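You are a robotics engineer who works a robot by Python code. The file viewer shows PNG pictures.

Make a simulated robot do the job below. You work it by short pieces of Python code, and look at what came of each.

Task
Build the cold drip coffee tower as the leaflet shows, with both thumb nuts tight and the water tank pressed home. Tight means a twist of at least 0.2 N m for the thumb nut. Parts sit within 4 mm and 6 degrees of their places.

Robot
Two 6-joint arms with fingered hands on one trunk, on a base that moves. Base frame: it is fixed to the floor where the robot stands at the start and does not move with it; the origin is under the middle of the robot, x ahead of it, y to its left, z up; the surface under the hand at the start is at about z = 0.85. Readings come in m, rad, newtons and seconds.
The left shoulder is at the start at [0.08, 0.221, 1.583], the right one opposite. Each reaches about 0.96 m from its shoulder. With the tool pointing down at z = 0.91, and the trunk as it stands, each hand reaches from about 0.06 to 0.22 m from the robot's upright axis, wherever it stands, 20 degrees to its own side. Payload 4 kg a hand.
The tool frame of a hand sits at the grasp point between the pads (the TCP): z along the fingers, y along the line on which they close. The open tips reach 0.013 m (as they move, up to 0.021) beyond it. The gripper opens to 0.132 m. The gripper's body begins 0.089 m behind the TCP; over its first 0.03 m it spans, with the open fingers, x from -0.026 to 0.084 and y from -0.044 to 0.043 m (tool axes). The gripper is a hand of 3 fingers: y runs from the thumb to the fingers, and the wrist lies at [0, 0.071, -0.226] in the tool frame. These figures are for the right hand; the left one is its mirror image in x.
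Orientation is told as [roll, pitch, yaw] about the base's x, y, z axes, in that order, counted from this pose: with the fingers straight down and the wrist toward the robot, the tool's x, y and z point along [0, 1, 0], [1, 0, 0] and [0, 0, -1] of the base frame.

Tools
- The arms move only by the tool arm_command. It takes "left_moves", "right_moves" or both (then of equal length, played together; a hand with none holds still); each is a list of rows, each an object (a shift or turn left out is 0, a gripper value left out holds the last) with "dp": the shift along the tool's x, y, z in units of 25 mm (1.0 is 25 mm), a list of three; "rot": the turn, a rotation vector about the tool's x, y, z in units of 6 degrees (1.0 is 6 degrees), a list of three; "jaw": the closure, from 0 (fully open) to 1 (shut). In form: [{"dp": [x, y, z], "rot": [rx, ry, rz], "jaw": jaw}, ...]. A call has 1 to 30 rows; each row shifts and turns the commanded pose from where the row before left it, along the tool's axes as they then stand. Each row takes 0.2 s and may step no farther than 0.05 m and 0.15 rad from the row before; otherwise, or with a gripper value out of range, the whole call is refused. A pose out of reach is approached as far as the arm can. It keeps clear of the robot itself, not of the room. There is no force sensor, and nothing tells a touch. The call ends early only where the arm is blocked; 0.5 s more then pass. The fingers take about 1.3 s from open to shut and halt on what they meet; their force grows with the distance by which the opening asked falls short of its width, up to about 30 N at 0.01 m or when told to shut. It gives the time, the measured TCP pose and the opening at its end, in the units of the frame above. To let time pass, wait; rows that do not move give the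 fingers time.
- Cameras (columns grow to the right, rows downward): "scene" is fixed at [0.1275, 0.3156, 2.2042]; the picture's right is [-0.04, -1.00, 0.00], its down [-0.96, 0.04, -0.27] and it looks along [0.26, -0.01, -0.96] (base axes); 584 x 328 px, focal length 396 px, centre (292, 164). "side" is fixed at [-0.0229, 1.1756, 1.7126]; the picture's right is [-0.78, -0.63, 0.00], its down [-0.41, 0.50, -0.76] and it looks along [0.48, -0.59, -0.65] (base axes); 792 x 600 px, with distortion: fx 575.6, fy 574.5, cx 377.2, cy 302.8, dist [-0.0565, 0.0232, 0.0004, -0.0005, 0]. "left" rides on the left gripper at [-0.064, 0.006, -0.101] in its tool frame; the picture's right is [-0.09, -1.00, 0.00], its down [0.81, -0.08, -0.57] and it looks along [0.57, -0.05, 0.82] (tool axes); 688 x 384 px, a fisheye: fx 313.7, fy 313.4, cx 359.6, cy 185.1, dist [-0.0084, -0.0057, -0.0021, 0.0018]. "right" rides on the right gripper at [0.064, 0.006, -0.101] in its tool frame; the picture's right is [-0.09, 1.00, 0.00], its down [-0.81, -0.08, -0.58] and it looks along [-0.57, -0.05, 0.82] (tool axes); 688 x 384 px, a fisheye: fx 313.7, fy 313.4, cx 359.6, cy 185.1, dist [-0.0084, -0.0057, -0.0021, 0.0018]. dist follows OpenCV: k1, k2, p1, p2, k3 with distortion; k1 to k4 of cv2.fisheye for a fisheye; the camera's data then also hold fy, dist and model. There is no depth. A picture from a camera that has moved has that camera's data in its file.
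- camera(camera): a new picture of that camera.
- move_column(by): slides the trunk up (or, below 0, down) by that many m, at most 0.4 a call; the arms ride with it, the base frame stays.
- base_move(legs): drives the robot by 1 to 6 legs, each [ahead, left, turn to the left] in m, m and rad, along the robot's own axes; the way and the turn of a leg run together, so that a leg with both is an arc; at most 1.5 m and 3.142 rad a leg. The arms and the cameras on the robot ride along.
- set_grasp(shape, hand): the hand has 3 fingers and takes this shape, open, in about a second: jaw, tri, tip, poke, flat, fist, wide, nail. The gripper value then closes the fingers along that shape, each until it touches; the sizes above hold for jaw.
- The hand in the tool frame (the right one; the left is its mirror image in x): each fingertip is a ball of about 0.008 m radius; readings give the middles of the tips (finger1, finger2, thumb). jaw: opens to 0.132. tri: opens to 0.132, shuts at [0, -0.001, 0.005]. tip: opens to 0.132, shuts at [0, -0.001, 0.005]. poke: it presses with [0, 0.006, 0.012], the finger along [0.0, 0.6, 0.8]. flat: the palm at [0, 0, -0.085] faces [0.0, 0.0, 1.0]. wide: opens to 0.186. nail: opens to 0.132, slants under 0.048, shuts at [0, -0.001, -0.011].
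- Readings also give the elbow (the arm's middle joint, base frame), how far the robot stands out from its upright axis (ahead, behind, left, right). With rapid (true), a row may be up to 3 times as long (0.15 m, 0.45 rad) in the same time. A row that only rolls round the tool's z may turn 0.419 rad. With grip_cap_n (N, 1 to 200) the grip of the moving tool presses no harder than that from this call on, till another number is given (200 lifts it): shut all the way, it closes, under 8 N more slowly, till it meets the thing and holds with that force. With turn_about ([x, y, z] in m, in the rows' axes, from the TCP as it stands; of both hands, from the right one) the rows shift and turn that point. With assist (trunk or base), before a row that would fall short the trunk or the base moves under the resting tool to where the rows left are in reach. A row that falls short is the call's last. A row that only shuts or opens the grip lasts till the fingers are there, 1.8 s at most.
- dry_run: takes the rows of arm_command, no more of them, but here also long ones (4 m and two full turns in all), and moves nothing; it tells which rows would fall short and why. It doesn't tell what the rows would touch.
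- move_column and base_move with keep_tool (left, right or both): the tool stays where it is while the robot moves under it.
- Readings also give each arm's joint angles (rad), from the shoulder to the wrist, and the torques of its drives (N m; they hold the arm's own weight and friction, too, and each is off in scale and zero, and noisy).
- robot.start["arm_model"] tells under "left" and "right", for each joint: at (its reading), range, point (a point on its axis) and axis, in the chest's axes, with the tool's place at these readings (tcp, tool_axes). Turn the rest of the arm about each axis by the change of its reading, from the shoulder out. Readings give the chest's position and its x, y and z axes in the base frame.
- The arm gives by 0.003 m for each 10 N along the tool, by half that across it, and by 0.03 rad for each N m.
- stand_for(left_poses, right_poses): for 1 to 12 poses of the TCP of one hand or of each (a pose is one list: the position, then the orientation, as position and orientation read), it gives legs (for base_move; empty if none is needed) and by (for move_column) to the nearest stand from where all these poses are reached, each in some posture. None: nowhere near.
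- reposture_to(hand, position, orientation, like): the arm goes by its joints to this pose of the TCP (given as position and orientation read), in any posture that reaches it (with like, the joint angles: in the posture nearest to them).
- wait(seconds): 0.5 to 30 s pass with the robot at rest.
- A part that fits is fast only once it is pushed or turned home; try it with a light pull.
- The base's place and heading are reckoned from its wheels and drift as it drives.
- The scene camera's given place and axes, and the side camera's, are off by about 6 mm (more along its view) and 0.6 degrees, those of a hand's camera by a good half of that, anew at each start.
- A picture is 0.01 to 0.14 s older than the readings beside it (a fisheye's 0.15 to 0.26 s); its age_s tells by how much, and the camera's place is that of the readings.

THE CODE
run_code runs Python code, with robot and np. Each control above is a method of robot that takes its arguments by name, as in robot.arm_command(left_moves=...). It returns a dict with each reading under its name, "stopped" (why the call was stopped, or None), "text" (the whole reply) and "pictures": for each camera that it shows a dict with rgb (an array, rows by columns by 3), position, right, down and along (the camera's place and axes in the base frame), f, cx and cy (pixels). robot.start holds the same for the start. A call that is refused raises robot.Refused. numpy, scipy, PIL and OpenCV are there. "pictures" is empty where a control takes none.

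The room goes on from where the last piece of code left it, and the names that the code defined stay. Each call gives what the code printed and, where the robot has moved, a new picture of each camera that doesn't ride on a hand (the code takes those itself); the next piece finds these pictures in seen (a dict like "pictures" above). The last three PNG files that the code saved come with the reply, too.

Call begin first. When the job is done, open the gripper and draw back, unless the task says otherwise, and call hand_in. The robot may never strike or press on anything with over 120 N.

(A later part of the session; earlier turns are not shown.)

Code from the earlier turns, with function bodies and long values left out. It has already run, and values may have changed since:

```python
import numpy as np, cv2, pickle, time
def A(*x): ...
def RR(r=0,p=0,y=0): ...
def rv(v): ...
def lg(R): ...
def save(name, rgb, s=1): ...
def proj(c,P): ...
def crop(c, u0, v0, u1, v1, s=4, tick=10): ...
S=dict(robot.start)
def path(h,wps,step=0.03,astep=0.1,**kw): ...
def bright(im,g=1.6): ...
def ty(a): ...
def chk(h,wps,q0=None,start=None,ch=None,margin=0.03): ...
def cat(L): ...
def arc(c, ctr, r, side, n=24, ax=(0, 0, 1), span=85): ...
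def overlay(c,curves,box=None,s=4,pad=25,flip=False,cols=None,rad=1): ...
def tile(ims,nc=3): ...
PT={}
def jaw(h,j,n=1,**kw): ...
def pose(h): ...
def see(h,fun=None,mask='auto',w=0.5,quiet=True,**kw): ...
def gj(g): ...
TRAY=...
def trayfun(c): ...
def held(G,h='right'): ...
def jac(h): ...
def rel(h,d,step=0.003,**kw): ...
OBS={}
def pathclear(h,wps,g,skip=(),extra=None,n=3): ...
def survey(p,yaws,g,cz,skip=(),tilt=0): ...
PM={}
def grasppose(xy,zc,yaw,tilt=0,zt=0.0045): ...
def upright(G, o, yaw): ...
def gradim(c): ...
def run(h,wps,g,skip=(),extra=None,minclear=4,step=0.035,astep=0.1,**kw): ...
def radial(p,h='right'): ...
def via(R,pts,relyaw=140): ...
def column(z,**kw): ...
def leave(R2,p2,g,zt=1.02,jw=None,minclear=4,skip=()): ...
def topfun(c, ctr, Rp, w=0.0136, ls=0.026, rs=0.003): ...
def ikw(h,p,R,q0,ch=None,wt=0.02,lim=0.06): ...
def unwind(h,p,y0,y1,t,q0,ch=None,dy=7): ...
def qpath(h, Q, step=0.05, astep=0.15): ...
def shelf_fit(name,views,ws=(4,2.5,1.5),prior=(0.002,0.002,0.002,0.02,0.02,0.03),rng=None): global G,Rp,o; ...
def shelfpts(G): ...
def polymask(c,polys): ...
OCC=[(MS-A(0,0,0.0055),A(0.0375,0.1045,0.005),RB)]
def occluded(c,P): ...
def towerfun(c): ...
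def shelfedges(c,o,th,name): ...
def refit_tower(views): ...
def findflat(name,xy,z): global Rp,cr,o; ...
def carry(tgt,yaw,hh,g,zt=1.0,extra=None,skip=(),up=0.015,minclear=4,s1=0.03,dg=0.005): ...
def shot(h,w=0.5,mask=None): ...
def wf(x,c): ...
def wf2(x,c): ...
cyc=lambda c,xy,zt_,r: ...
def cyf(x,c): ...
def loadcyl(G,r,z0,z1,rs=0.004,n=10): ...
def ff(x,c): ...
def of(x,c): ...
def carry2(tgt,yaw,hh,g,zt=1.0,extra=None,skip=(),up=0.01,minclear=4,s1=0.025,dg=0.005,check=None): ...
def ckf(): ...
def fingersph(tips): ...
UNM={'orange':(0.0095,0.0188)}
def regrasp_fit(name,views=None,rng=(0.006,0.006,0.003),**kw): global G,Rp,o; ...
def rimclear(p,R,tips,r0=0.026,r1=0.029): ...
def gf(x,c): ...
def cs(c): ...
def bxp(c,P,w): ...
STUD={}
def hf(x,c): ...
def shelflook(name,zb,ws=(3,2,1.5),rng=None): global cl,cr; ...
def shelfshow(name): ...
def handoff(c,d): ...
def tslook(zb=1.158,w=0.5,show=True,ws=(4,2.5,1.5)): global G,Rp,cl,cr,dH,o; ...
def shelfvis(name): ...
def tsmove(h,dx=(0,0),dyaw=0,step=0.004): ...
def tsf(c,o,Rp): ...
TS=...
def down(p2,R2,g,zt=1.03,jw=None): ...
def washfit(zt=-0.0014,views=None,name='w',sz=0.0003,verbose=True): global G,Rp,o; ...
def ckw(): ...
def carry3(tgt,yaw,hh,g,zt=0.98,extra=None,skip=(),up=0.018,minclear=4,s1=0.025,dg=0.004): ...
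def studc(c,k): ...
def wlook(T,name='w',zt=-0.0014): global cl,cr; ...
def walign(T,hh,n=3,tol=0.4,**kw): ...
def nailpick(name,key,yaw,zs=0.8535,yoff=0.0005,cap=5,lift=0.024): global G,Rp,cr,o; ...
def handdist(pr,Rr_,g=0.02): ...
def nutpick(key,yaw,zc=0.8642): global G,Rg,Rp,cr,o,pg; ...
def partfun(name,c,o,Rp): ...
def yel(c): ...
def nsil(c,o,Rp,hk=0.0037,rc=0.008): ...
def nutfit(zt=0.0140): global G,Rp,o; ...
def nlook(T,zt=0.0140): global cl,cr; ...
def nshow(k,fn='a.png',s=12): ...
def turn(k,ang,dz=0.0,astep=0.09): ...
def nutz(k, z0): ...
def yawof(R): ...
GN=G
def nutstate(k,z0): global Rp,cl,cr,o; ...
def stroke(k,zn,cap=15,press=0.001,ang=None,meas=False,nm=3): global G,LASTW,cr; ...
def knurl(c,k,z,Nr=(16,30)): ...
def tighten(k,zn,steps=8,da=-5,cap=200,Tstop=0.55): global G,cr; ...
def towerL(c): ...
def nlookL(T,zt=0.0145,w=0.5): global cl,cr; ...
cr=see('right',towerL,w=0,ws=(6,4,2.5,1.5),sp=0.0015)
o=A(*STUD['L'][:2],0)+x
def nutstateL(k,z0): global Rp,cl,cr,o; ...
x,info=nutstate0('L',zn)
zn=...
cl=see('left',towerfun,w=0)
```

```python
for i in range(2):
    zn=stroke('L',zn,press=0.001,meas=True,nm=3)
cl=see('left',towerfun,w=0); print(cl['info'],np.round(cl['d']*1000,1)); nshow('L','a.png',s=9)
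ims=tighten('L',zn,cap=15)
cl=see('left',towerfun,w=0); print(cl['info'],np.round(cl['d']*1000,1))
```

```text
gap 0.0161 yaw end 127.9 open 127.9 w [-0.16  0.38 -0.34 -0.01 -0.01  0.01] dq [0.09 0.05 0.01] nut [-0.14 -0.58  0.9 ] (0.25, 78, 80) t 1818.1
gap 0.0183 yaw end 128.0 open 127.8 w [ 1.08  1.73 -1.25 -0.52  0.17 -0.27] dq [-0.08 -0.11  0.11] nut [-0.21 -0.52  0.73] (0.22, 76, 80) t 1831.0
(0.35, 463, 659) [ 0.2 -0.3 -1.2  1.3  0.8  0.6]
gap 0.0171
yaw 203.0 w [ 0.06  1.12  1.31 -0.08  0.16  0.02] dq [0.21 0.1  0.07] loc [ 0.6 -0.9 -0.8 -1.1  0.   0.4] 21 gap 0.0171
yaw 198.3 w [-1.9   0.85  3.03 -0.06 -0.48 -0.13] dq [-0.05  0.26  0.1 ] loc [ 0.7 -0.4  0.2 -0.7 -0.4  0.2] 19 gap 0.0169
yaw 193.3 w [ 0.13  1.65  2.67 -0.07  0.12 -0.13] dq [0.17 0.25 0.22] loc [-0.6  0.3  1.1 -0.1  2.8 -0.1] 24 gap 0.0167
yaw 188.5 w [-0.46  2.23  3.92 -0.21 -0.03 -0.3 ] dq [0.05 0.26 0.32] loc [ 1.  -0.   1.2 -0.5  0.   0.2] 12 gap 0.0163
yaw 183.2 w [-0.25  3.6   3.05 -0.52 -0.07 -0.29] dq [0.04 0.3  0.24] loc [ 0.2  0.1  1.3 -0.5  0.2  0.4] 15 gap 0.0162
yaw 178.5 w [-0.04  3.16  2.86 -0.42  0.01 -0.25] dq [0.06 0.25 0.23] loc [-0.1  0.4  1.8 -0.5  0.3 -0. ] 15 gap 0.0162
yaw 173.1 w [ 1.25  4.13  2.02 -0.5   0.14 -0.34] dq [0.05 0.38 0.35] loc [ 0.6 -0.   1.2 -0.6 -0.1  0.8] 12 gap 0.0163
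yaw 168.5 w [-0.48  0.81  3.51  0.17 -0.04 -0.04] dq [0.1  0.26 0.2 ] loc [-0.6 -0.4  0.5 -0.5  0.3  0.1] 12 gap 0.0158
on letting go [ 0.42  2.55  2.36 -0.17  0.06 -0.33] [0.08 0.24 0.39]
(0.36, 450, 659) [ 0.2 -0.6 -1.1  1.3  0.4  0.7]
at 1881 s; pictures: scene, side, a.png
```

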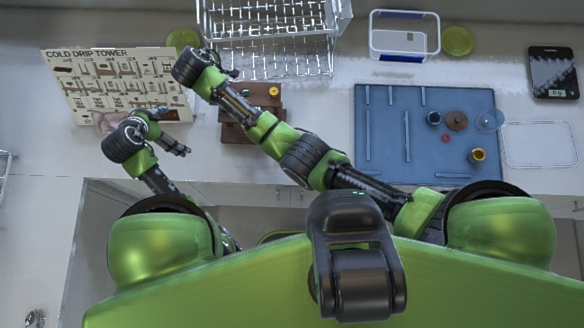

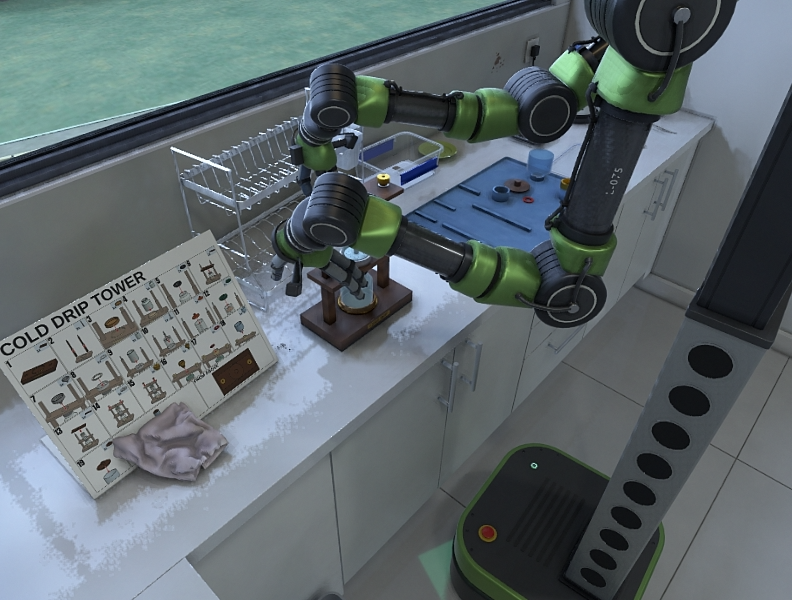

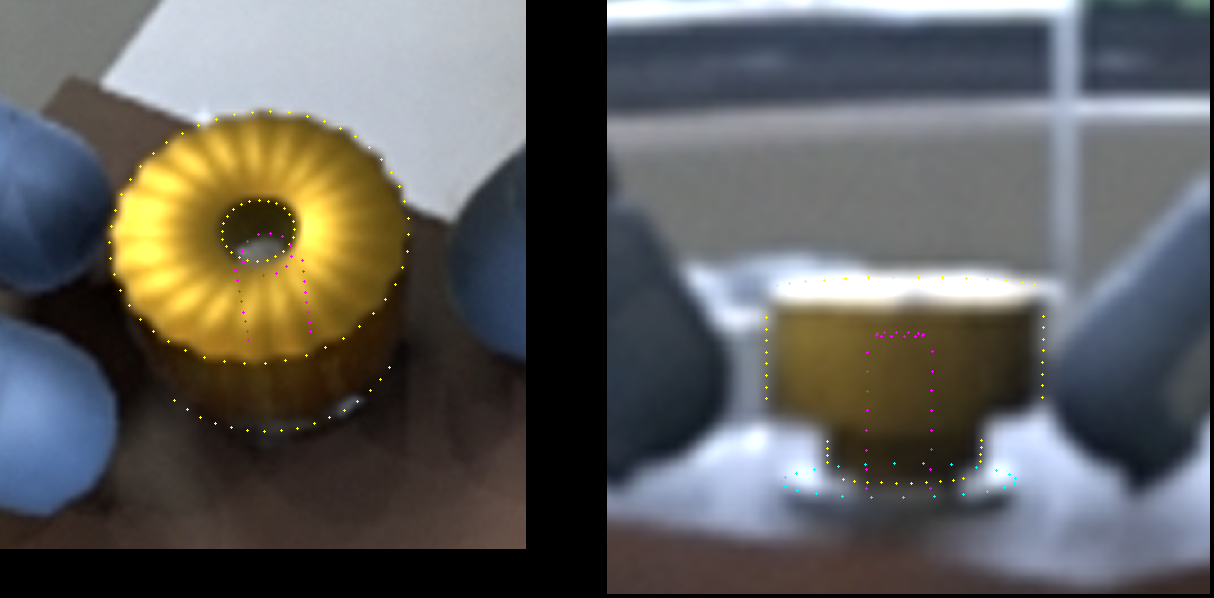

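```python
pp,Rr=upright(GN,A(*STUD['L'][:2],zn),208); p,R=pose('right')
r=path('right',[(0.5*(p+pp)+A(0,0,0.0005),rv(0.5*lg(Rr@R.T))@R),(pp,Rr)],0.01,0.145); print(r['stopped'],'out of reach' in r['text'])
x,info=nutstate('L',zn); print((x-A(0,0,1.1435))*1000,info)
ims=tighten('L',zn,cap=200,steps=7,Tstop=0.48)
cl=see('left',towerfun,w=0); print(cl['info'],np.round(cl['d']*1000,1))
```

```text
None False
[-0.0641 -0.5875  0.795 ] (0.27, 73, 80)
gap 0.0168
yaw 203.0 w [ 1.63  3.35  4.62 -0.5   0.39 -0.44] dq [-0.01  0.34  0.38] loc [ 1.  -0.5  0.  -1.1  2.8  0.4] 28 gap 0.0168
yaw 197.9 w [ 0.32  2.43  5.3  -0.27  0.09 -0.35] dq [-0.02  0.38  0.34] loc [ 1.  -0.3  0.1 -0.3  2.2  0.3] 24 gap 0.0168
yaw 193.2 w [ 2.46  3.84  6.13 -0.52  0.5  -0.39] dq [-0.06  0.51  0.37] loc [ 0.1 -0.   1.  -0.4  0.3  0.3] 16 gap 0.0168
yaw 188.1 w [ 1.24  3.96  4.9  -0.61  0.38 -0.48] dq [0.01 0.24 0.4 ] loc [-0.6 -0.   0.7 -0.4  0.4  0.4] 14 gap 0.0168
on letting go [ 2.76  5.11  5.03 -0.85  0.67 -0.5 ] [-0.01  0.32  0.38]
(0.33, 445, 659) [ 0.  -0.6 -1.   1.4  0.1  0.7]
at 1922 s; pictures: scene, side
```

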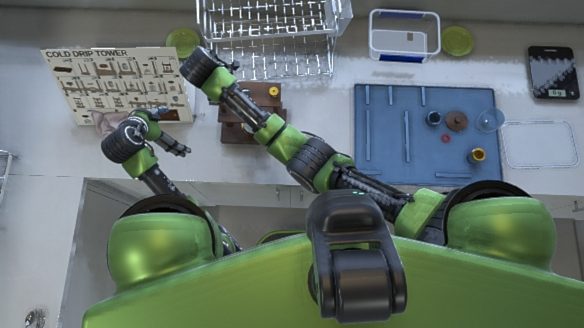

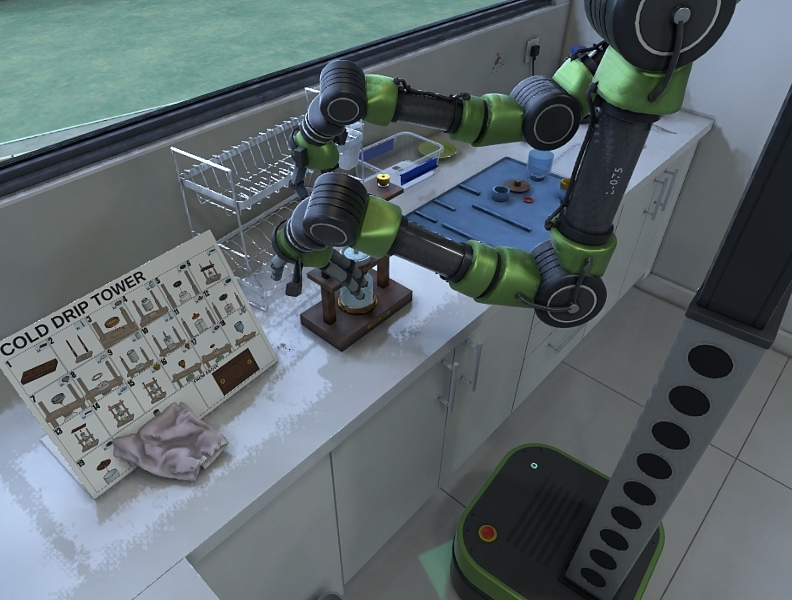

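```python
OBS['nutL']=(*STUD['L'][:2],0.013,1.14,1.162)
jaw('right',gj(0.036))
znR=1.1435+0.0012
pp,Rr=upright(GN,A(*STUD['R'][:2],znR),197); p,R=pose('right')
wps=[(p+A(0,0,0.028),R),(0.5*(p+pp)+A(0,0,0.028),rv(0.5*lg(Rr@R.T))@R),(pp+A(0,0,0.028),Rr),(pp+A(0,0,0.02),Rr)]
run('right',wps,0.036,step=0.02,minclear=2)
G=GN; x,info=nutstate('R',znR); print((x-A(0,0,1.1435))*1000,info,cr['info'],(held(G)[0]-o)*1000)
cl=see('left',towerfun,w=0); nshow('R','a.png',s=12)
```

```text
plan True [-0.6   0.44  0.    1.69 -0.18 -1.51 -2.88] [(6.5, 'nutL', 'finger'), (10.1, 'nutR', 'finger'), (17.0, 'studL', 'finger')]
[-0.4033  0.0441  1.1461] (0.22, 71, 80) (0.27, 207, 265) [-0.8378  0.2549 20.3569]
at 1926 s; pictures: scene, side, a.png
```

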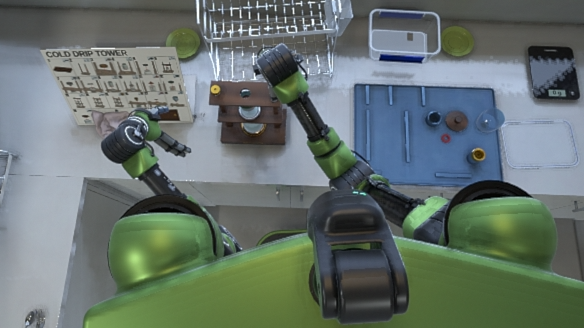

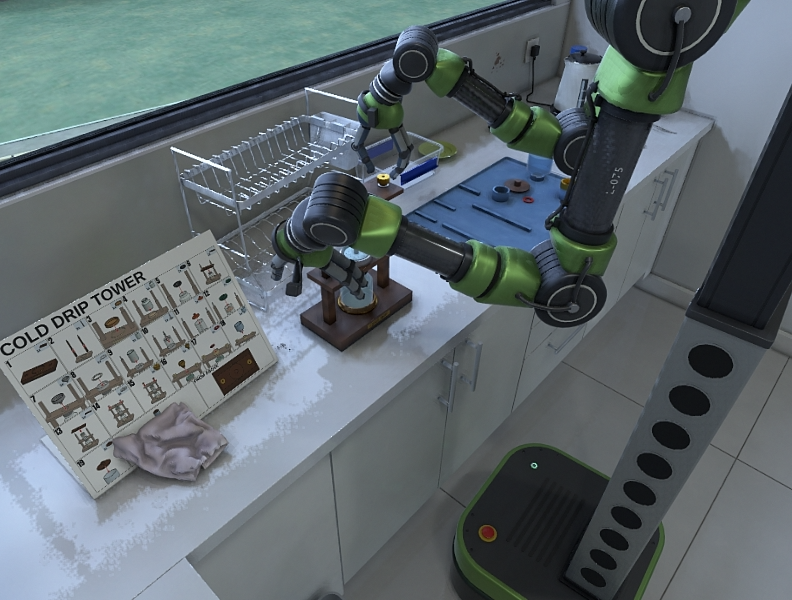

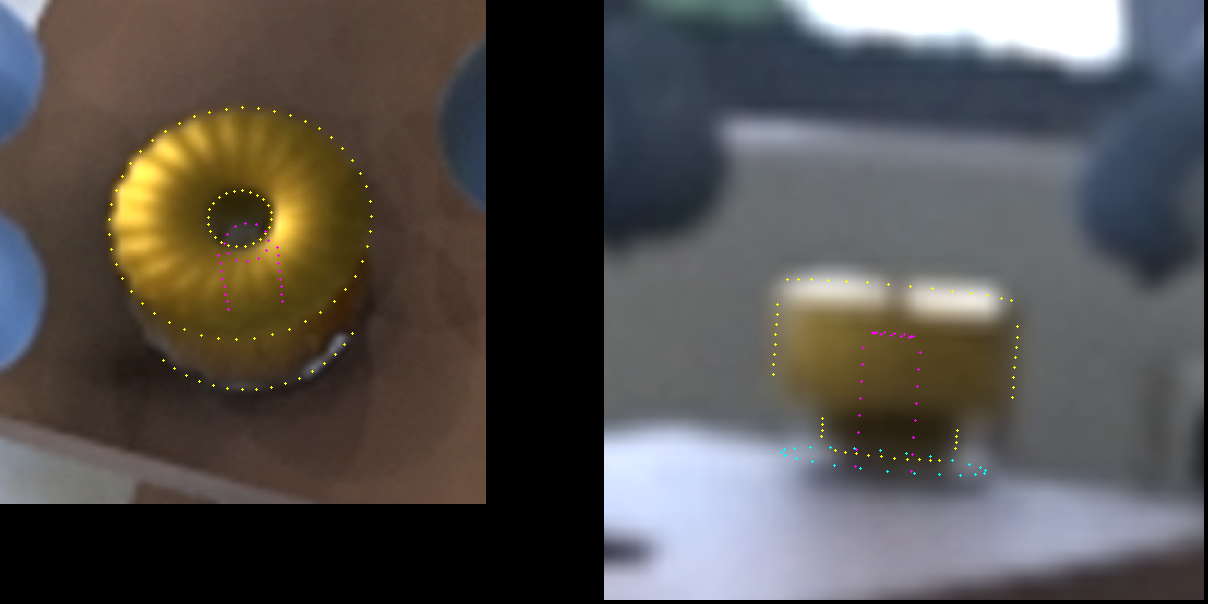

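```python
e=held(G)[0]-o; rel('right',-e,0.004); jaw('right',gj(0.030))
x,info=nutstate('R',znR); print((x-A(0,0,1.1435))*1000,info,cr['info'],(held(G)[0]-o)*1000)
ims=tighten('R',znR,cap=200,steps=6,Tstop=0.45)
cl=see('left',towerfun,w=0); print(cl['info'],np.round(cl['d']*1000,1))
bx=(300,130,430,250)
save('a.png',tile([bright(crop(c,bx,3) if False else overlay(c,[],box=bx,s=3,flip=True),1.2) for c in ims],4))
```

```text
[-0.2463  0.0042  1.0782] (0.21, 73, 80) (0.26, 198, 270) [ 0.0383 -0.4217  0.1854]
gap 0.0174
yaw 192.5 w [ 0.15 -1.43  3.02  0.06  0.   -0.25] dq [-0.44  0.    0.1 ] loc [ 0.6  0.6  0.9 -1.6  0.3  3.2] 189 gap 0.0172
yaw 187.5 w [ 2.34  1.62  3.95 -0.3   0.55 -0.34] dq [-0.18  0.16  0.25] loc [ 0.3 -0.2  0.3 -0.8 -0.7  2.4] 197 gap 0.0175
yaw 182.4 w [ 0.82 -0.17  4.21 -0.01  0.2  -0.22] dq [-0.26  0.13  0.16] loc [ 0.3 -1.2  0.9  0.7 -1.3  4.3] 181 gap 0.0175
yaw 177.7 w [ 3.05  1.72  3.25 -0.34  0.62 -0.36] dq [-0.23  0.16  0.24] loc [ 0.2 -1.2  0.1  0.6  0.1  3.2] 202 gap 0.0175
yaw 172.6 w [ 0.49 -0.31  4.51 -0.02  0.04 -0.35] dq [-0.45  0.1   0.24] loc [ 0.1 -0.7  0.6 -0.7 -1.4  3.4] 187 gap 0.0175
yaw 167.6 w [-0.68 -0.86  3.44 -0.03 -0.13 -0.33] dq [-0.47 -0.11  0.17] loc [ 0.1 -0.4  1.  -1.3  0.3  3.4] 190 gap 0.0175
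on letting go [-0.11 -1.53  3.22  0.14 -0.05 -0.24] [-0.45 -0.05  0.14]
(0.32, 450, 659) [-0.1 -0.4 -1.   1.3  0.3  1.1]
at 1969 s; pictures: scene, side, a.png
```

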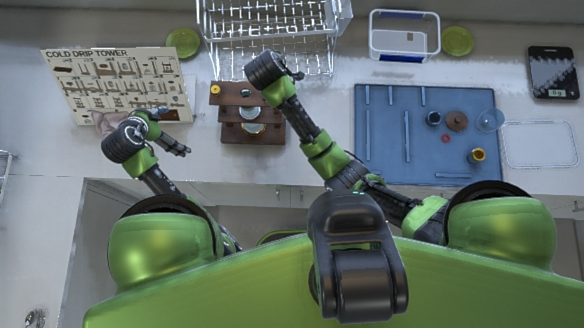

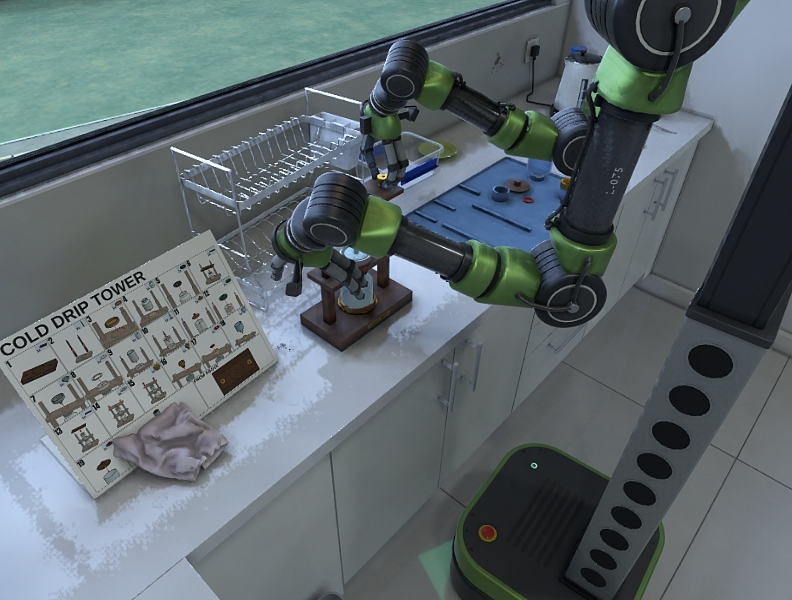

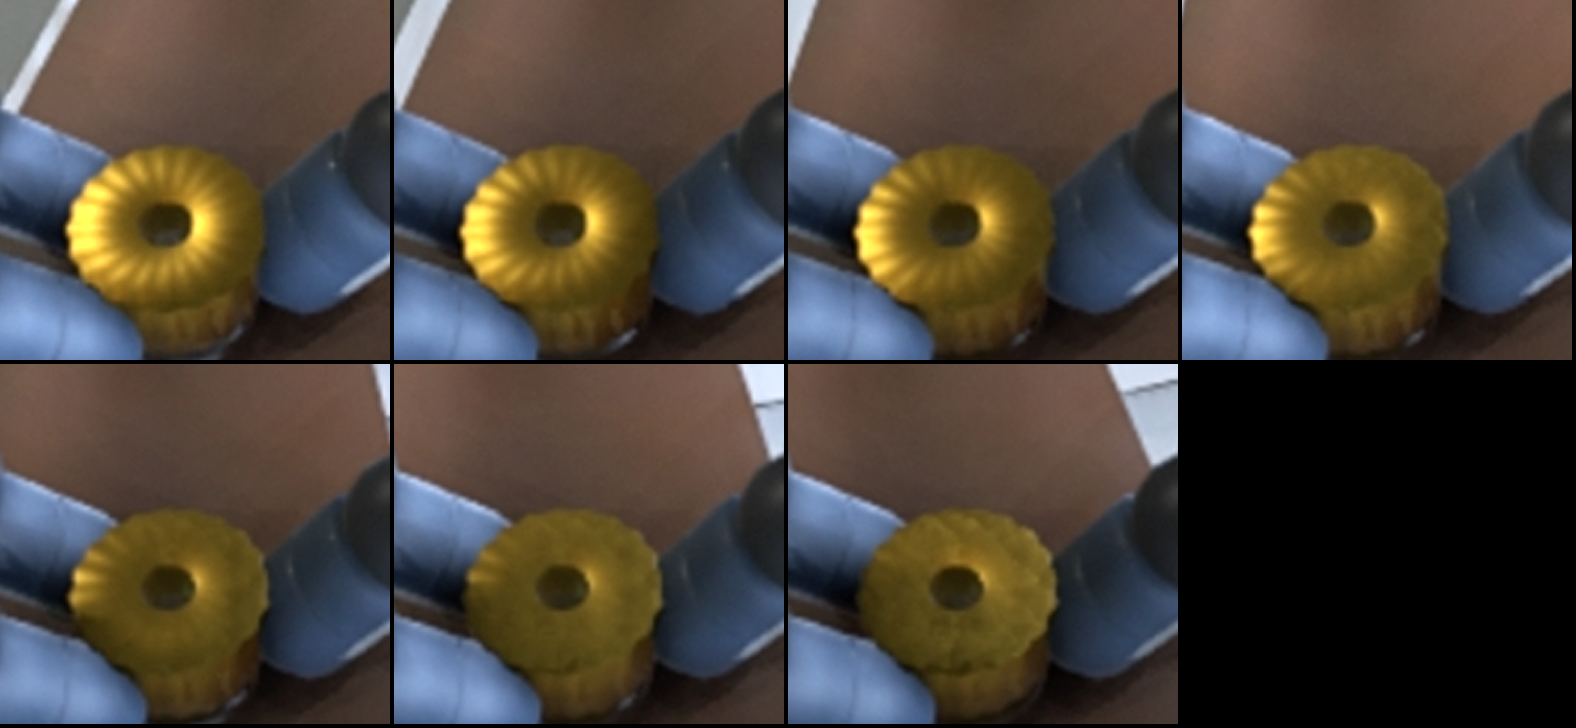

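```python
jaw('right',gj(0.04)); rel('right',A(0,0,0.03),0.01)
print(PM); print(UNM); print(TRAY.keys()); print(OCC)
```

```text
{'coaster': [('full', 0.0402, 0.015), ('full', 0.0365, 0.015), ('near', 0.0402, 0.001)], 'carafe': [('far', 0.0246, 0.0855), ('side', 0.036, 0.005, 0.052), ('near', 0.0358, 0.001)], 'black': [('full', 0.0257, 0.0127), ('full', 0.0069, 0.0124)], 'funnel': [('full', np.float64(0.03314419384368174), np.float64(0.04377797106574721)), ('far', np.float64(0.029390652049790033), np.float64(0.04377797106574721)), ('full', np.float64(0.016159017609064675), np.float64(0.03192094008788937)), ('near', np.float64(0.03314419384368174), np.float64(0.02834021301034395))], 'white': [('full', 0.0286, 0.003), ('full', 0.0206, 0.003)], 'white_in': [('full', 0.0206, 0.003), ('far', 0.0286, 0.003)], 'cyl': [('full', 0.029, 0.0785), ('far', 0.0178, -0.001), ('side', 0.029, 0.005, 0.074)], 'filter': [('full', 0.0253, 0.0018), ('side', 0.0049, 0.008, 0.047), ('side', 0.0029, 0.051, 0.069), ('far', 0.0027, 0.0705)], 'orange': [('full', 0.0246, 0.0018), ('full', 0.0075, 0.0188), ('full', 0.0033, 0.0188)], 'green': [('full', 0.0294, 0.0122), ('full', 0.0137, 0.0122)], 'w': [('full', 0.0111, 0.002), ('full', 0.0036, 0.002)], 'w_on': [('full', 0.011, 0.002)], 'nut': [('full', 0.0128, 0.0167), ('full', 0.0031, 0.0167), ('near', 0.0128, -0.001)]}
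{'orange': (0.0095, 0.0188), 'nut': (0.0145, 0.0167)}
dict_keys(['valve', 'lid', 'red'])
[(array([0.6298, 0.4398, 0.9965]), array([0.0375, 0.1045, 0.005 ]), array([[ 0.9973,  0.0729,  0.    ],
       [-0.0729,  0.9973, -0.    ],
       [-0.    ,  0.    ,  1.    ]])), (array([0.6294, 0.44  , 1.135 ]), array([0.0375, 0.1045, 0.0043]), array([[ 0.997 ,  0.0772, -0.0035],
       [-0.0772,  0.997 ,  0.0026],
       [ 0.0037, -0.0023,  1.    ]]))]
at 1970 s; pictures: scene, side
```

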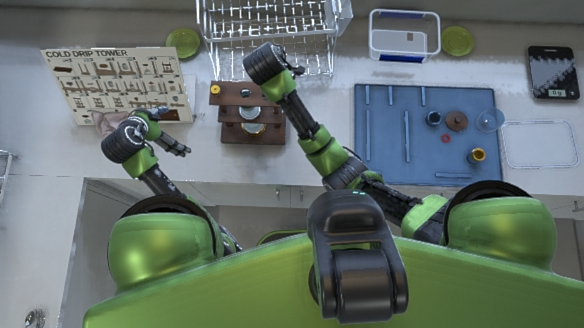

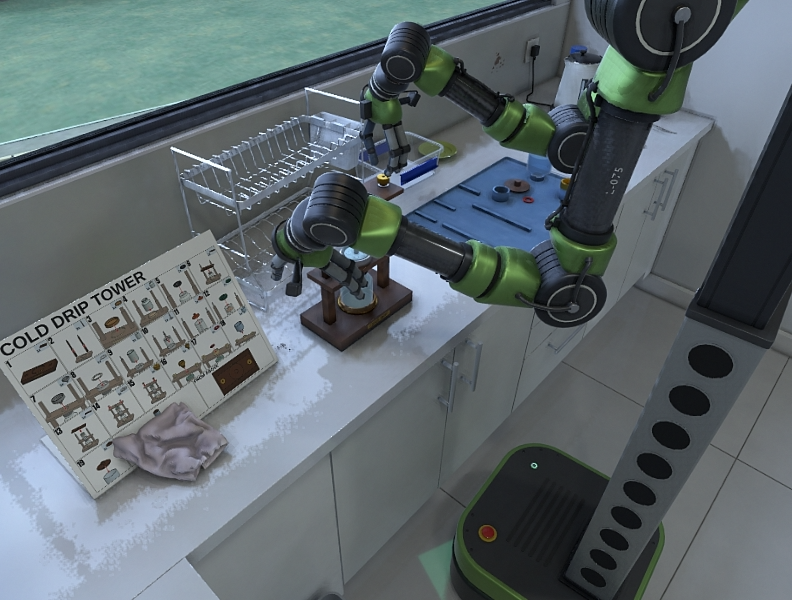

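```python
print('valve',radial(A(*PT['valve'],0.9)))
for cz in (1.58,1.5,1.45): survey(A(*PT['valve'],0.902),(30,50,70,90,110),0.065,cz,skip=('valve',))
print('tank',radial(A(*PT['tank'],0.9)))
for cz in (1.58,1.5,1.45): survey(A(*PT['tank'],0.925),(30,50,70,90,110),0.1,cz,skip=('tank',))
print('top',radial(TS))
for z in (1.16,1.22,1.26,1.30):
    print(z); survey(A(TS[0],TS[1],z),(120,135,150,165,180,195),0.1,1.58)
print(S['chest position'])
```

```text
valve -49.56892417023161
1.58 30 [ 0.73  0.46  0.    0.81 -0.66 -1.54 -1.14] [(51.4, 'tank', 'finger'), (59.9, 'red', 'finger'), (63.6, 'lid', 'finger')]
1.58 50 [ 0.73  0.37  0.    0.96 -0.71 -1.37 -1.44] [(61.4, 'red', 'finger'), (66.8, 'lid', 'finger'), (70.1, 'tank', 'finger')]
1.58 70 [ 0.74  0.28  0.    1.09 -0.7  -1.17 -1.74] [(60.2, 'red', 'finger'), (75.2, 'lid', 'finger'), (85.5, 'tank', 'finger')]
1.58 90 [ 0.77  0.22  0.    1.18 -0.6  -0.97 -2.1 ] [(65.6, 'red', 'finger'), (71.5, 'tank', 'finger'), (87.4, 'lid', 'finger')]
1.58 110 [ 0.81  0.18  0.    1.24 -0.37 -0.79 -2.55] [(52.9, 'tank', 'finger'), (75.9, 'red', 'finger'), (97.3, 'rim', 'finger')]
1.5 30 [ 0.73  0.39  0.    1.18 -0.67 -1.77 -1.32] [(51.4, 'tank', 'finger'), (59.9, 'red', 'finger'), (63.6, 'lid', 'finger')]
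1.5 50 [ 0.73  0.31  0.    1.29 -0.7  -1.58 -1.61] [(61.4, 'red', 'finger'), (66.8, 'lid', 'finger'), (70.1, 'tank', 'finger')]
1.5 70 [ 0.74  0.24  0.    1.39 -0.65 -1.37 -1.91] [(60.2, 'red', 'finger'), (75.2, 'lid', 'finger'), (85.5, 'tank', 'finger')]
1.5 90 [ 0.77  0.18  0.    1.46 -0.53 -1.18 -2.25] [(65.6, 'red', 'finger'), (71.5, 'tank', 'finger'), (87.4, 'lid', 'finger')]
1.5 110 [ 0.81  0.14  0.    1.52 -0.31 -1.03 -2.66] [(52.9, 'tank', 'finger'), (75.9, 'red', 'finger'), (97.3, 'rim', 'finger')]
1.45 30 [ 0.73  0.38  0.    1.33 -0.7  -1.88 -1.42] [(51.4, 'tank', 'finger'), (59.9, 'red', 'finger'), (63.6, 'lid', 'finger')]
1.45 50 [ 0.73  0.31  0.    1.43 -0.7  -1.69 -1.7 ] [(61.4, 'red', 'finger'), (66.8, 'lid', 'finger'), (70.1, 'tank', 'finger')]
1.45 70 [ 0.74  0.24  0.    1.53 -0.64 -1.49 -2.  ] [(60.2, 'red', 'finger'), (75.2, 'lid', 'finger'), (85.5, 'tank', 'finger')]
1.45 90 [ 0.77  0.19  0.    1.6  -0.5  -1.3  -2.32] [(65.6, 'red', 'finger'), (71.5, 'tank', 'finger'), (87.4, 'lid', 'finger')]
1.45 110 [ 0.81  0.15  0.    1.65 -0.29 -1.16 -2.7 ] [(52.9, 'tank', 'finger'), (75.9, 'red', 'finger'), (97.3, 'rim', 'finger')]
tank -44.60847922986678
1.58 30 -- [(51.6, 'lid', 'finger'), (56.4, 'knob', 'finger'), (81.9, 'valve', 'finger')]
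1.58 50 -- [(44.4, 'knob', 'finger'), (47.9, 'lid', 'finger'), (100.9, 'holderF', 'finger')]
1.58 70 -- [(41.4, 'knob', 'finger'), (47.8, 'lid', 'finger'), (92.8, 'red', 'finger')]
1.58 90 [ 0.69  0.78  0.    0.31 -0.79 -0.77 -1.77] [(41.2, 'knob', 'finger'), (47.8, 'lid', 'finger'), (78.7, 'valve', 'finger')]
1.58 110 [ 0.73  0.63  0.    0.6  -0.52 -0.66 -2.32] [(46.6, 'knob', 'finger'), (48.3, 'lid', 'finger'), (60.1, 'valve', 'finger')]
1.5 30 -- [(51.6, 'lid', 'finger'), (56.4, 'knob', 'finger'), (81.9, 'valve', 'finger')]
1.5 50 [ 0.67  0.83  0.    0.47 -0.71 -1.39 -1.37] [(44.4, 'knob', 'finger'), (47.9, 'lid', 'finger'), (100.9, 'holderF', 'finger')]
1.5 70 [ 0.67  0.68  0.    0.76 -0.69 -1.27 -1.74] [(41.4, 'knob', 'finger'), (47.8, 'lid', 'finger'), (92.8, 'red', 'finger')]
1.5 90 [ 0.69  0.58  0.    0.93 -0.59 -1.1  -2.1 ] [(41.2, 'knob', 'finger'), (47.8, 'lid', 'finger'), (78.7, 'valve', 'finger')]
1.5 110 [ 0.73  0.52  0.    1.03 -0.39 -0.95 -2.52] [(46.6, 'knob', 'finger'), (48.3, 'lid', 'finger'), (60.1, 'valve', 'finger')]
1.45 30 [ 0.68  0.9   0.    0.5  -0.65 -1.67 -1.17] [(51.6, 'lid', 'finger'), (56.4, 'knob', 'finger'), (81.9, 'valve', 'finger')]
1.45 50 [ 0.67  0.75  0.    0.78 -0.7  -1.56 -1.52] [(44.4, 'knob', 'finger'), (47.9, 'lid', 'finger'), (100.9, 'holderF', 'finger')]
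1.45 70 [ 0.67  0.64  0.    0.97 -0.67 -1.4  -1.85] [(41.4, 'knob', 'finger'), (47.8, 'lid', 'finger'), (92.8, 'red', 'finger')]
1.45 90 [ 0.69  0.56  0.    1.1  -0.55 -1.23 -2.19] [(41.2, 'knob', 'finger'), (47.8, 'lid', 'finger'), (78.7, 'valve', 'finger')]
1.45 110 [ 0.73  0.51  0.    1.19 -0.35 -1.09 -2.58] [(46.6, 'knob', 'finger'), (48.3, 'lid', 'finger'), (60.1, 'valve', 'finger')]
top 39.22996286882226
1.16
1.58 120 [-0.79  0.77  0.    1.04 -0.72 -1.93 -1.52] [(7.0, 'tsT', 'finger'), (15.6, 'nutL', 'finger'), (25.7, 'studL', 'finger')]
1.58 135 [-0.8   0.71  0.    1.15 -0.72 -1.81 -1.75] [(7.1, 'tsT', 'finger'), (31.1, 'nutL', 'finger'), (41.1, 'postL', 'finger')]
1.58 150 [-0.79  0.66  0.    1.26 -0.67 -1.68 -1.98] [(9.5, 'tsT', 'finger'), (46.8, 'nutL', 'finger'), (54.8, 'cylT', 'finger')]
1.58 165 [-0.78  0.61  0.    1.34 -0.59 -1.56 -2.21] [(14.4, 'tsT', 'finger'), (54.9, 'cylT', 'finger'), (61.9, 'nutL', 'finger')]
1.58 180 [-0.76  0.57  0.    1.41 -0.46 -1.45 -2.45] [(15.9, 'tsT', 'finger'), (55.0, 'cylT', 'finger'), (68.5, 'nutR', 'finger')]
1.58 195 [-0.74  0.54  0.    1.46 -0.3  -1.37 -2.7 ] [(11.4, 'tsT', 'finger'), (53.8, 'nutR', 'finger'), (55.2, 'cylT', 'finger')]
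1.22
1.58 120 -- [(50.4, 'nutL', 'finger'), (56.9, 'nutR', 'finger'), (57.8, 'studL', 'finger')]
1.58 135 [-0.8   0.76  0.    1.25 -0.75 -1.91 -1.85] [(58.0, 'nutL', 'finger'), (66.3, 'nutR', 'finger'), (66.6, 'studL', 'finger')]
1.58 150 [-0.79  0.71  0.    1.34 -0.69 -1.79 -2.07] [(67.6, 'tsT', 'finger'), (68.2, 'nutL', 'finger'), (77.3, 'nutR', 'finger')]
1.58 165 [-0.78  0.66  0.    1.43 -0.59 -1.67 -2.28] [(68.8, 'tsT', 'finger'), (79.7, 'nutL', 'finger'), (88.7, 'nutR', 'finger')]
1.58 180 [-0.76  0.63  0.    1.49 -0.46 -1.58 -2.51] [(69.2, 'tsT', 'finger'), (85.0, 'nutR', 'finger'), (91.3, 'nutL', 'finger')]
1.58 195 [-0.73  0.6   0.    1.54 -0.3  -1.5  -2.74] [(67.9, 'tsT', 'finger'), (73.3, 'nutR', 'finger'), (82.1, 'nutL', 'finger')]
1.26
1.58 120 -- [(88.1, 'nutL', 'finger'), (92.6, 'nutR', 'finger'), (93.9, 'studL', 'finger')]
1.58 135 [-0.8   0.81  0.    1.29 -0.77 -1.97 -1.91] [(92.9, 'nutL', 'finger'), (98.9, 'nutR', 'finger'), (99.8, 'studL', 'finger')]
1.58 150 [-0.79  0.76  0.    1.38 -0.7  -1.85 -2.12] [(99.9, 'nutL', 'finger'), (106.8, 'nutR', 'finger'), (107.4, 'tsT', 'finger')]
1.58 165 [-0.78  0.71  0.    1.46 -0.6  -1.74 -2.33] [(108.2, 'tsT', 'finger'), (108.3, 'nutL', 'finger'), (115.6, 'nutR', 'finger')]
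1.58 180 [-0.76  0.68  0.    1.53 -0.46 -1.65 -2.55] [(108.4, 'tsT', 'finger'), (112.3, 'nutR', 'finger'), (117.3, 'nutL', 'finger')]
1.58 195 [-0.73  0.65  0.    1.58 -0.3  -1.59 -2.77] [(103.6, 'nutR', 'finger'), (107.6, 'tsT', 'finger'), (110.4, 'nutL', 'finger')]
1.3
1.58 120 -- [(127.1, 'nutL', 'finger'), (130.6, 'nutR', 'finger'), (132.2, 'studL', 'finger')]
1.58 135 -- [(130.6, 'nutL', 'finger'), (135.3, 'nutR', 'finger'), (136.5, 'studL', 'finger')]
1.58 150 [-0.79  0.81  0.    1.41 -0.72 -1.91 -2.18] [(135.7, 'nutL', 'finger'), (141.3, 'nutR', 'finger'), (142.5, 'studL', 'finger')]
1.58 165 [-0.78  0.77  0.    1.49 -0.61 -1.81 -2.38] [(142.2, 'nutL', 'finger'), (147.9, 'tsT', 'finger'), (148.1, 'nutR', 'finger')]
1.58 180 [-0.76  0.74  0.    1.55 -0.47 -1.73 -2.59] [(145.3, 'nutR', 'finger'), (148.0, 'tsT', 'finger'), (149.2, 'nutL', 'finger')]
1.58 195 [-0.73  0.71  0.    1.6  -0.3  -1.67 -2.79] [(138.5, 'nutR', 'finger'), (144.1, 'nutL', 'finger'), (145.7, 'studR', 'finger')]
[0.0784, 0.2716, 1.5787]
at 1970 s; pictures: none, as the robot has not moved
```

```python
pv,Rv=grasppose(PT['valve'],0.899,70)
down(pv+A(0,0,0.06),Rv,0.07,jw=gj(0.07))
cr=see('right',trayfun); print(cr['info'],np.round(cr['d']*1000,1))
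V1=cr
vo=A(*PT['valve'],0)
save('a.png',bright(overlay(cr,[trayfun(cr)],box=(0,0,688,384),s=2,flip=True),1.0))
u=proj(cr,vo+A(0,0,0.89)); save('b.png',bright(overlay(cr,[],box=(u[0]-60,u[1]-60,u[0]+60,u[1]+60),s=7,flip=True),1.2))
```

```text
plan True [ 0.74  0.24  0.    1.33 -0.66 -1.33 -1.88] [(27.5, 'nutR', 'finger'), (35.1, 'tsT', 'finger'), (37.3, 'studR', 'finger')]
(0.18, 147, 288) [ 0.2 -0.5  0.4 -0.3  0.9  1.3]
at 1977 s; pictures: scene, side, a.png, b.png
```

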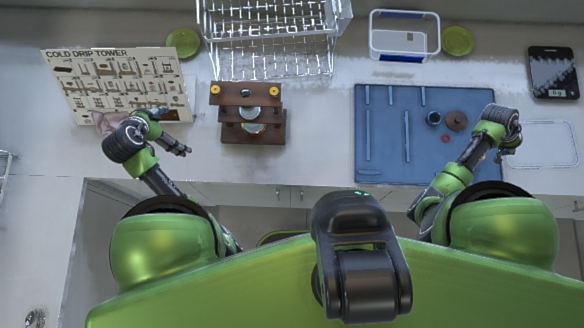

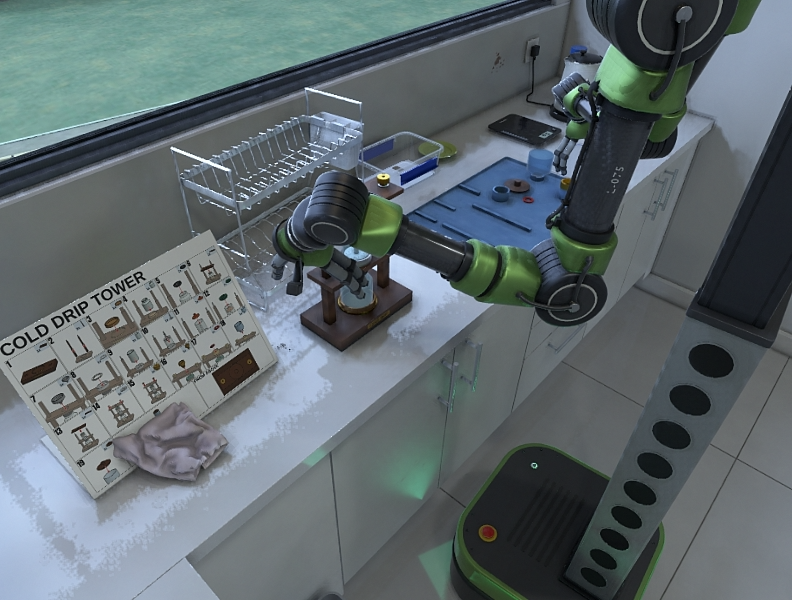

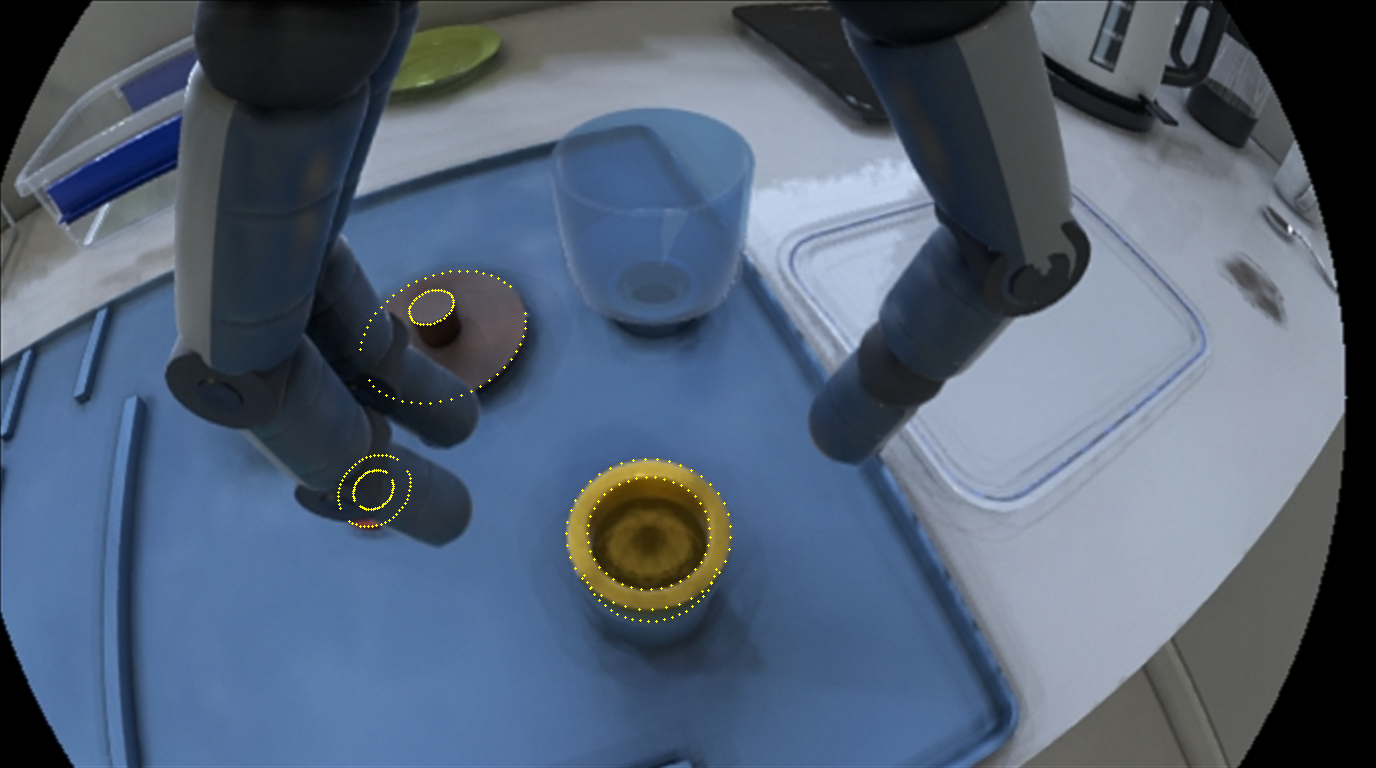

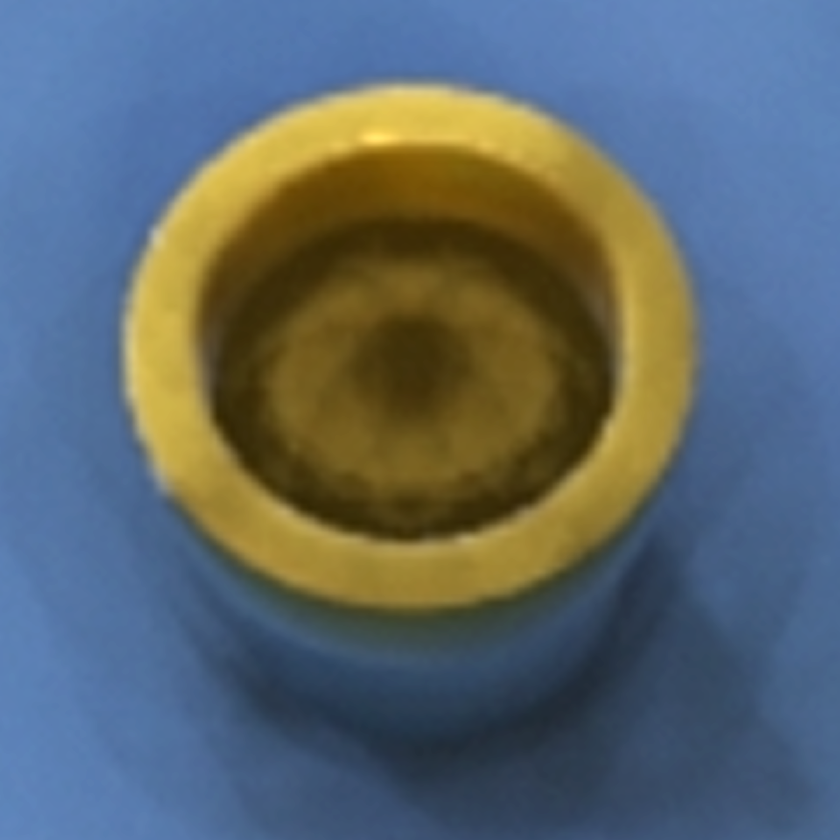

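```python
ca=A(-0.57,-0.05,0.82); cp=A(0.064,0.006,-0.101)
for t in (-30,30):
    R=RR(0,0,70)@ty(t); print(t,R@ca,R@cp)
R=RR(0,0,70)@ty(-30)
for dz in (0.0,):
    cam=A(*PT['valve'],0)+A(-0.150,0.055,0.985); p=cam-R@cp; print(p, chk('right',[(p,R)],margin=0.0), pathclear('right',[(p,R)],0.1))
```

```text
-30 [ 0.832  -0.356  -0.4251] [-0.0975  0.0419  0.0555]
30 [ 0.0615 -0.0756 -0.9951] [-0.0026  0.0073  0.1195]
[ 0.4253 -0.3177  0.9295] (np.True_, array([ 0.9438, -0.1335,  0.    ,  1.5893, -0.5048, -0.7265, -1.7158])) [(40.9, 'valve', 'finger'), (80.0, 'rim', 'finger'), (95.4, 'red', 'finger')]
at 1977 s; pictures: none, as the robot has not moved
```

```python
run('right',[(p+A(0,0,0.03),R),(p,R)],0.1); jaw('right',gj(0.11))
cr=see('right',trayfun); V2=cr; print(cr['info'],np.round(cr['d']*1000,1))
u=proj(cr,vo+A(0,0,0.885)); bx=(u[0]-75,u[1]-75,u[0]+75,u[1]+75)
save('a.png',bright(overlay(cr,[trayfun(cr)],box=(0,0,688,384),s=2,flip=True),1.0))
save('b.png',tile([bright(overlay(cr,[],box=bx,s=5,flip=True),1.3),bright(overlay(cr,[cat([arc(cr,vo+A(0,0,z),0.022,1,16,span=80) for z in (0.907,0.897,0.887,0.877,0.867,0.857)])],box=bx,s=5,flip=True),1.3)],2))
```

```text
plan True [ 0.94 -0.13  0.    1.59 -0.5  -0.73 -1.72] [(42.4, 'valve', 'finger'), (80.0, 'rim', 'finger'), (100.1, 'red', 'finger')]
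Traceback (most recent call last):
  File "code214", line 2, in <module>
    cr=see('right',trayfun); V2=cr; print(cr['info'],np.round(cr['d']*1000,1))
  File "code106", line 3, in shot
    c=dict(cam(h)); c['tp'],c['tR']=rawpose(h); c['q']=list(S[h+'_joint angles']); c['h']=h; c['tips']=np.array(S[h+'_fingertips']); c['chest']=chest()
           ~~~^^^
TypeError: 'numpy.ndarray' object is not callable
at 1980 s; pictures: scene, side
```

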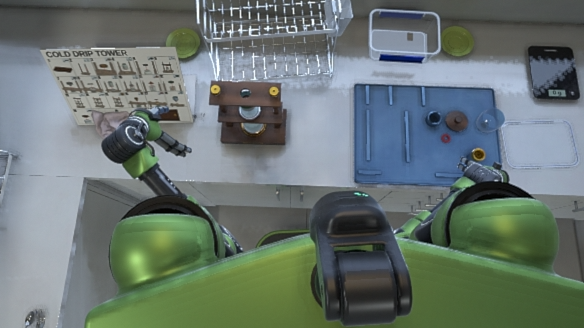

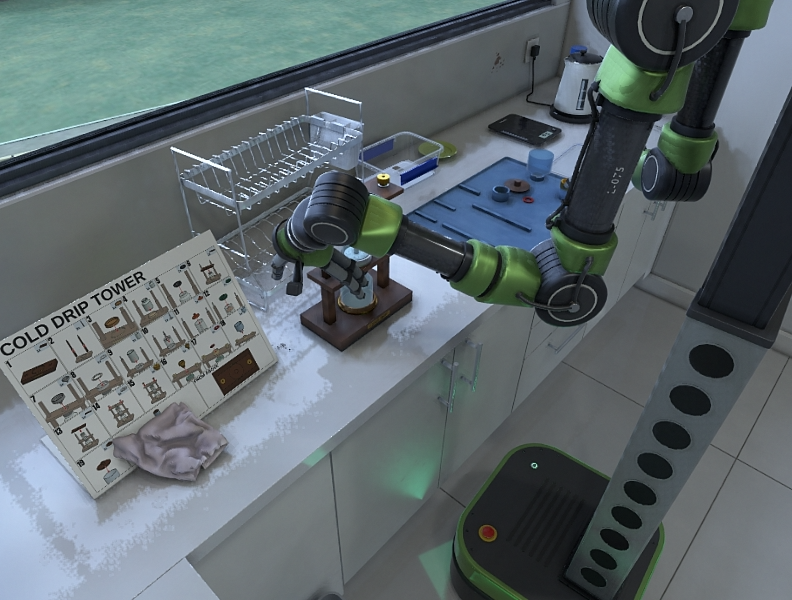

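```python
import linecache,types
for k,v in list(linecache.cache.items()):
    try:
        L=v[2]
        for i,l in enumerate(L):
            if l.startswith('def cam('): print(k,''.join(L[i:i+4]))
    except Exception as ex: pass
def names(co):
    s=set(co.co_names)
    for c_ in co.co_consts:
        if isinstance(c_,types.CodeType): s|=names(c_)
    return s
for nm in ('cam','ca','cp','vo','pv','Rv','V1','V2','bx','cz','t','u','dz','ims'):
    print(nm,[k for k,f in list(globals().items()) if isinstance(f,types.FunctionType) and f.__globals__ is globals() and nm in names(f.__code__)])
r=robot.camera(camera='right'); print(r.keys()); print({k:(v if k!='rgb' else v.shape) for k,v in r['pictures']['right'].items()}); print(V1.keys())
```

```text
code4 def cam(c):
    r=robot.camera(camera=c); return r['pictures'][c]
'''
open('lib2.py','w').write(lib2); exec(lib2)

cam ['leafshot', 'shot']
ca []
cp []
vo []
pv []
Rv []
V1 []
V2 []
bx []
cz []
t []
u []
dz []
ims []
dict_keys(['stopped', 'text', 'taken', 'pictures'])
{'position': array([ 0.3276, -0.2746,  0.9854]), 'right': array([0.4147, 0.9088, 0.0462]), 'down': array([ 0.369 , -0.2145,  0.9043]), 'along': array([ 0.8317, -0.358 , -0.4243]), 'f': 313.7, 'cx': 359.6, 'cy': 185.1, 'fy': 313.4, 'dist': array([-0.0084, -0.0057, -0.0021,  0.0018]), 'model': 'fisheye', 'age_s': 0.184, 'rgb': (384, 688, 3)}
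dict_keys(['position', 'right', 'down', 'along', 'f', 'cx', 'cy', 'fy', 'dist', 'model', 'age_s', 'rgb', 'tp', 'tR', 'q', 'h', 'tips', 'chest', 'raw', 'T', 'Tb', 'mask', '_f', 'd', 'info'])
at 1980 s; pictures: none, as the robot has not moved
```

```python
def cam(c):
    r=robot.camera(camera=c); return r['pictures'][c]
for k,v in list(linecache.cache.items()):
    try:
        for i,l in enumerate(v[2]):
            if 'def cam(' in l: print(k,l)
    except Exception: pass
cr=see('right',trayfun); V2=cr; print(cr['info'],np.round(cr['d']*1000,1))
u=proj(cr,vo+A(0,0,0.885)); bx=(u[0]-75,u[1]-75,u[0]+75,u[1]+75)
save('a.png',bright(overlay(cr,[trayfun(cr)],box=(0,0,688,384),s=2,flip=True),1.0))
save('b.png',tile([bright(overlay(cr,[],box=bx,s=5,flip=True),1.3),bright(overlay(cr,[cat([arc(cr,vo+A(0,0,z),0.022,1,16,span=80) for z in (0.907,0.897,0.887,0.877,0.867,0.857)])],box=bx,s=5,flip=True),1.3)],2))
```

```text
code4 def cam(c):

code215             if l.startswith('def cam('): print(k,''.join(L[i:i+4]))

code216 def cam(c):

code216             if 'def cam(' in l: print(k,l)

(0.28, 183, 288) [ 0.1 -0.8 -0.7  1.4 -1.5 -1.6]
at 1981 s; pictures: scene, side, a.png, b.png
```

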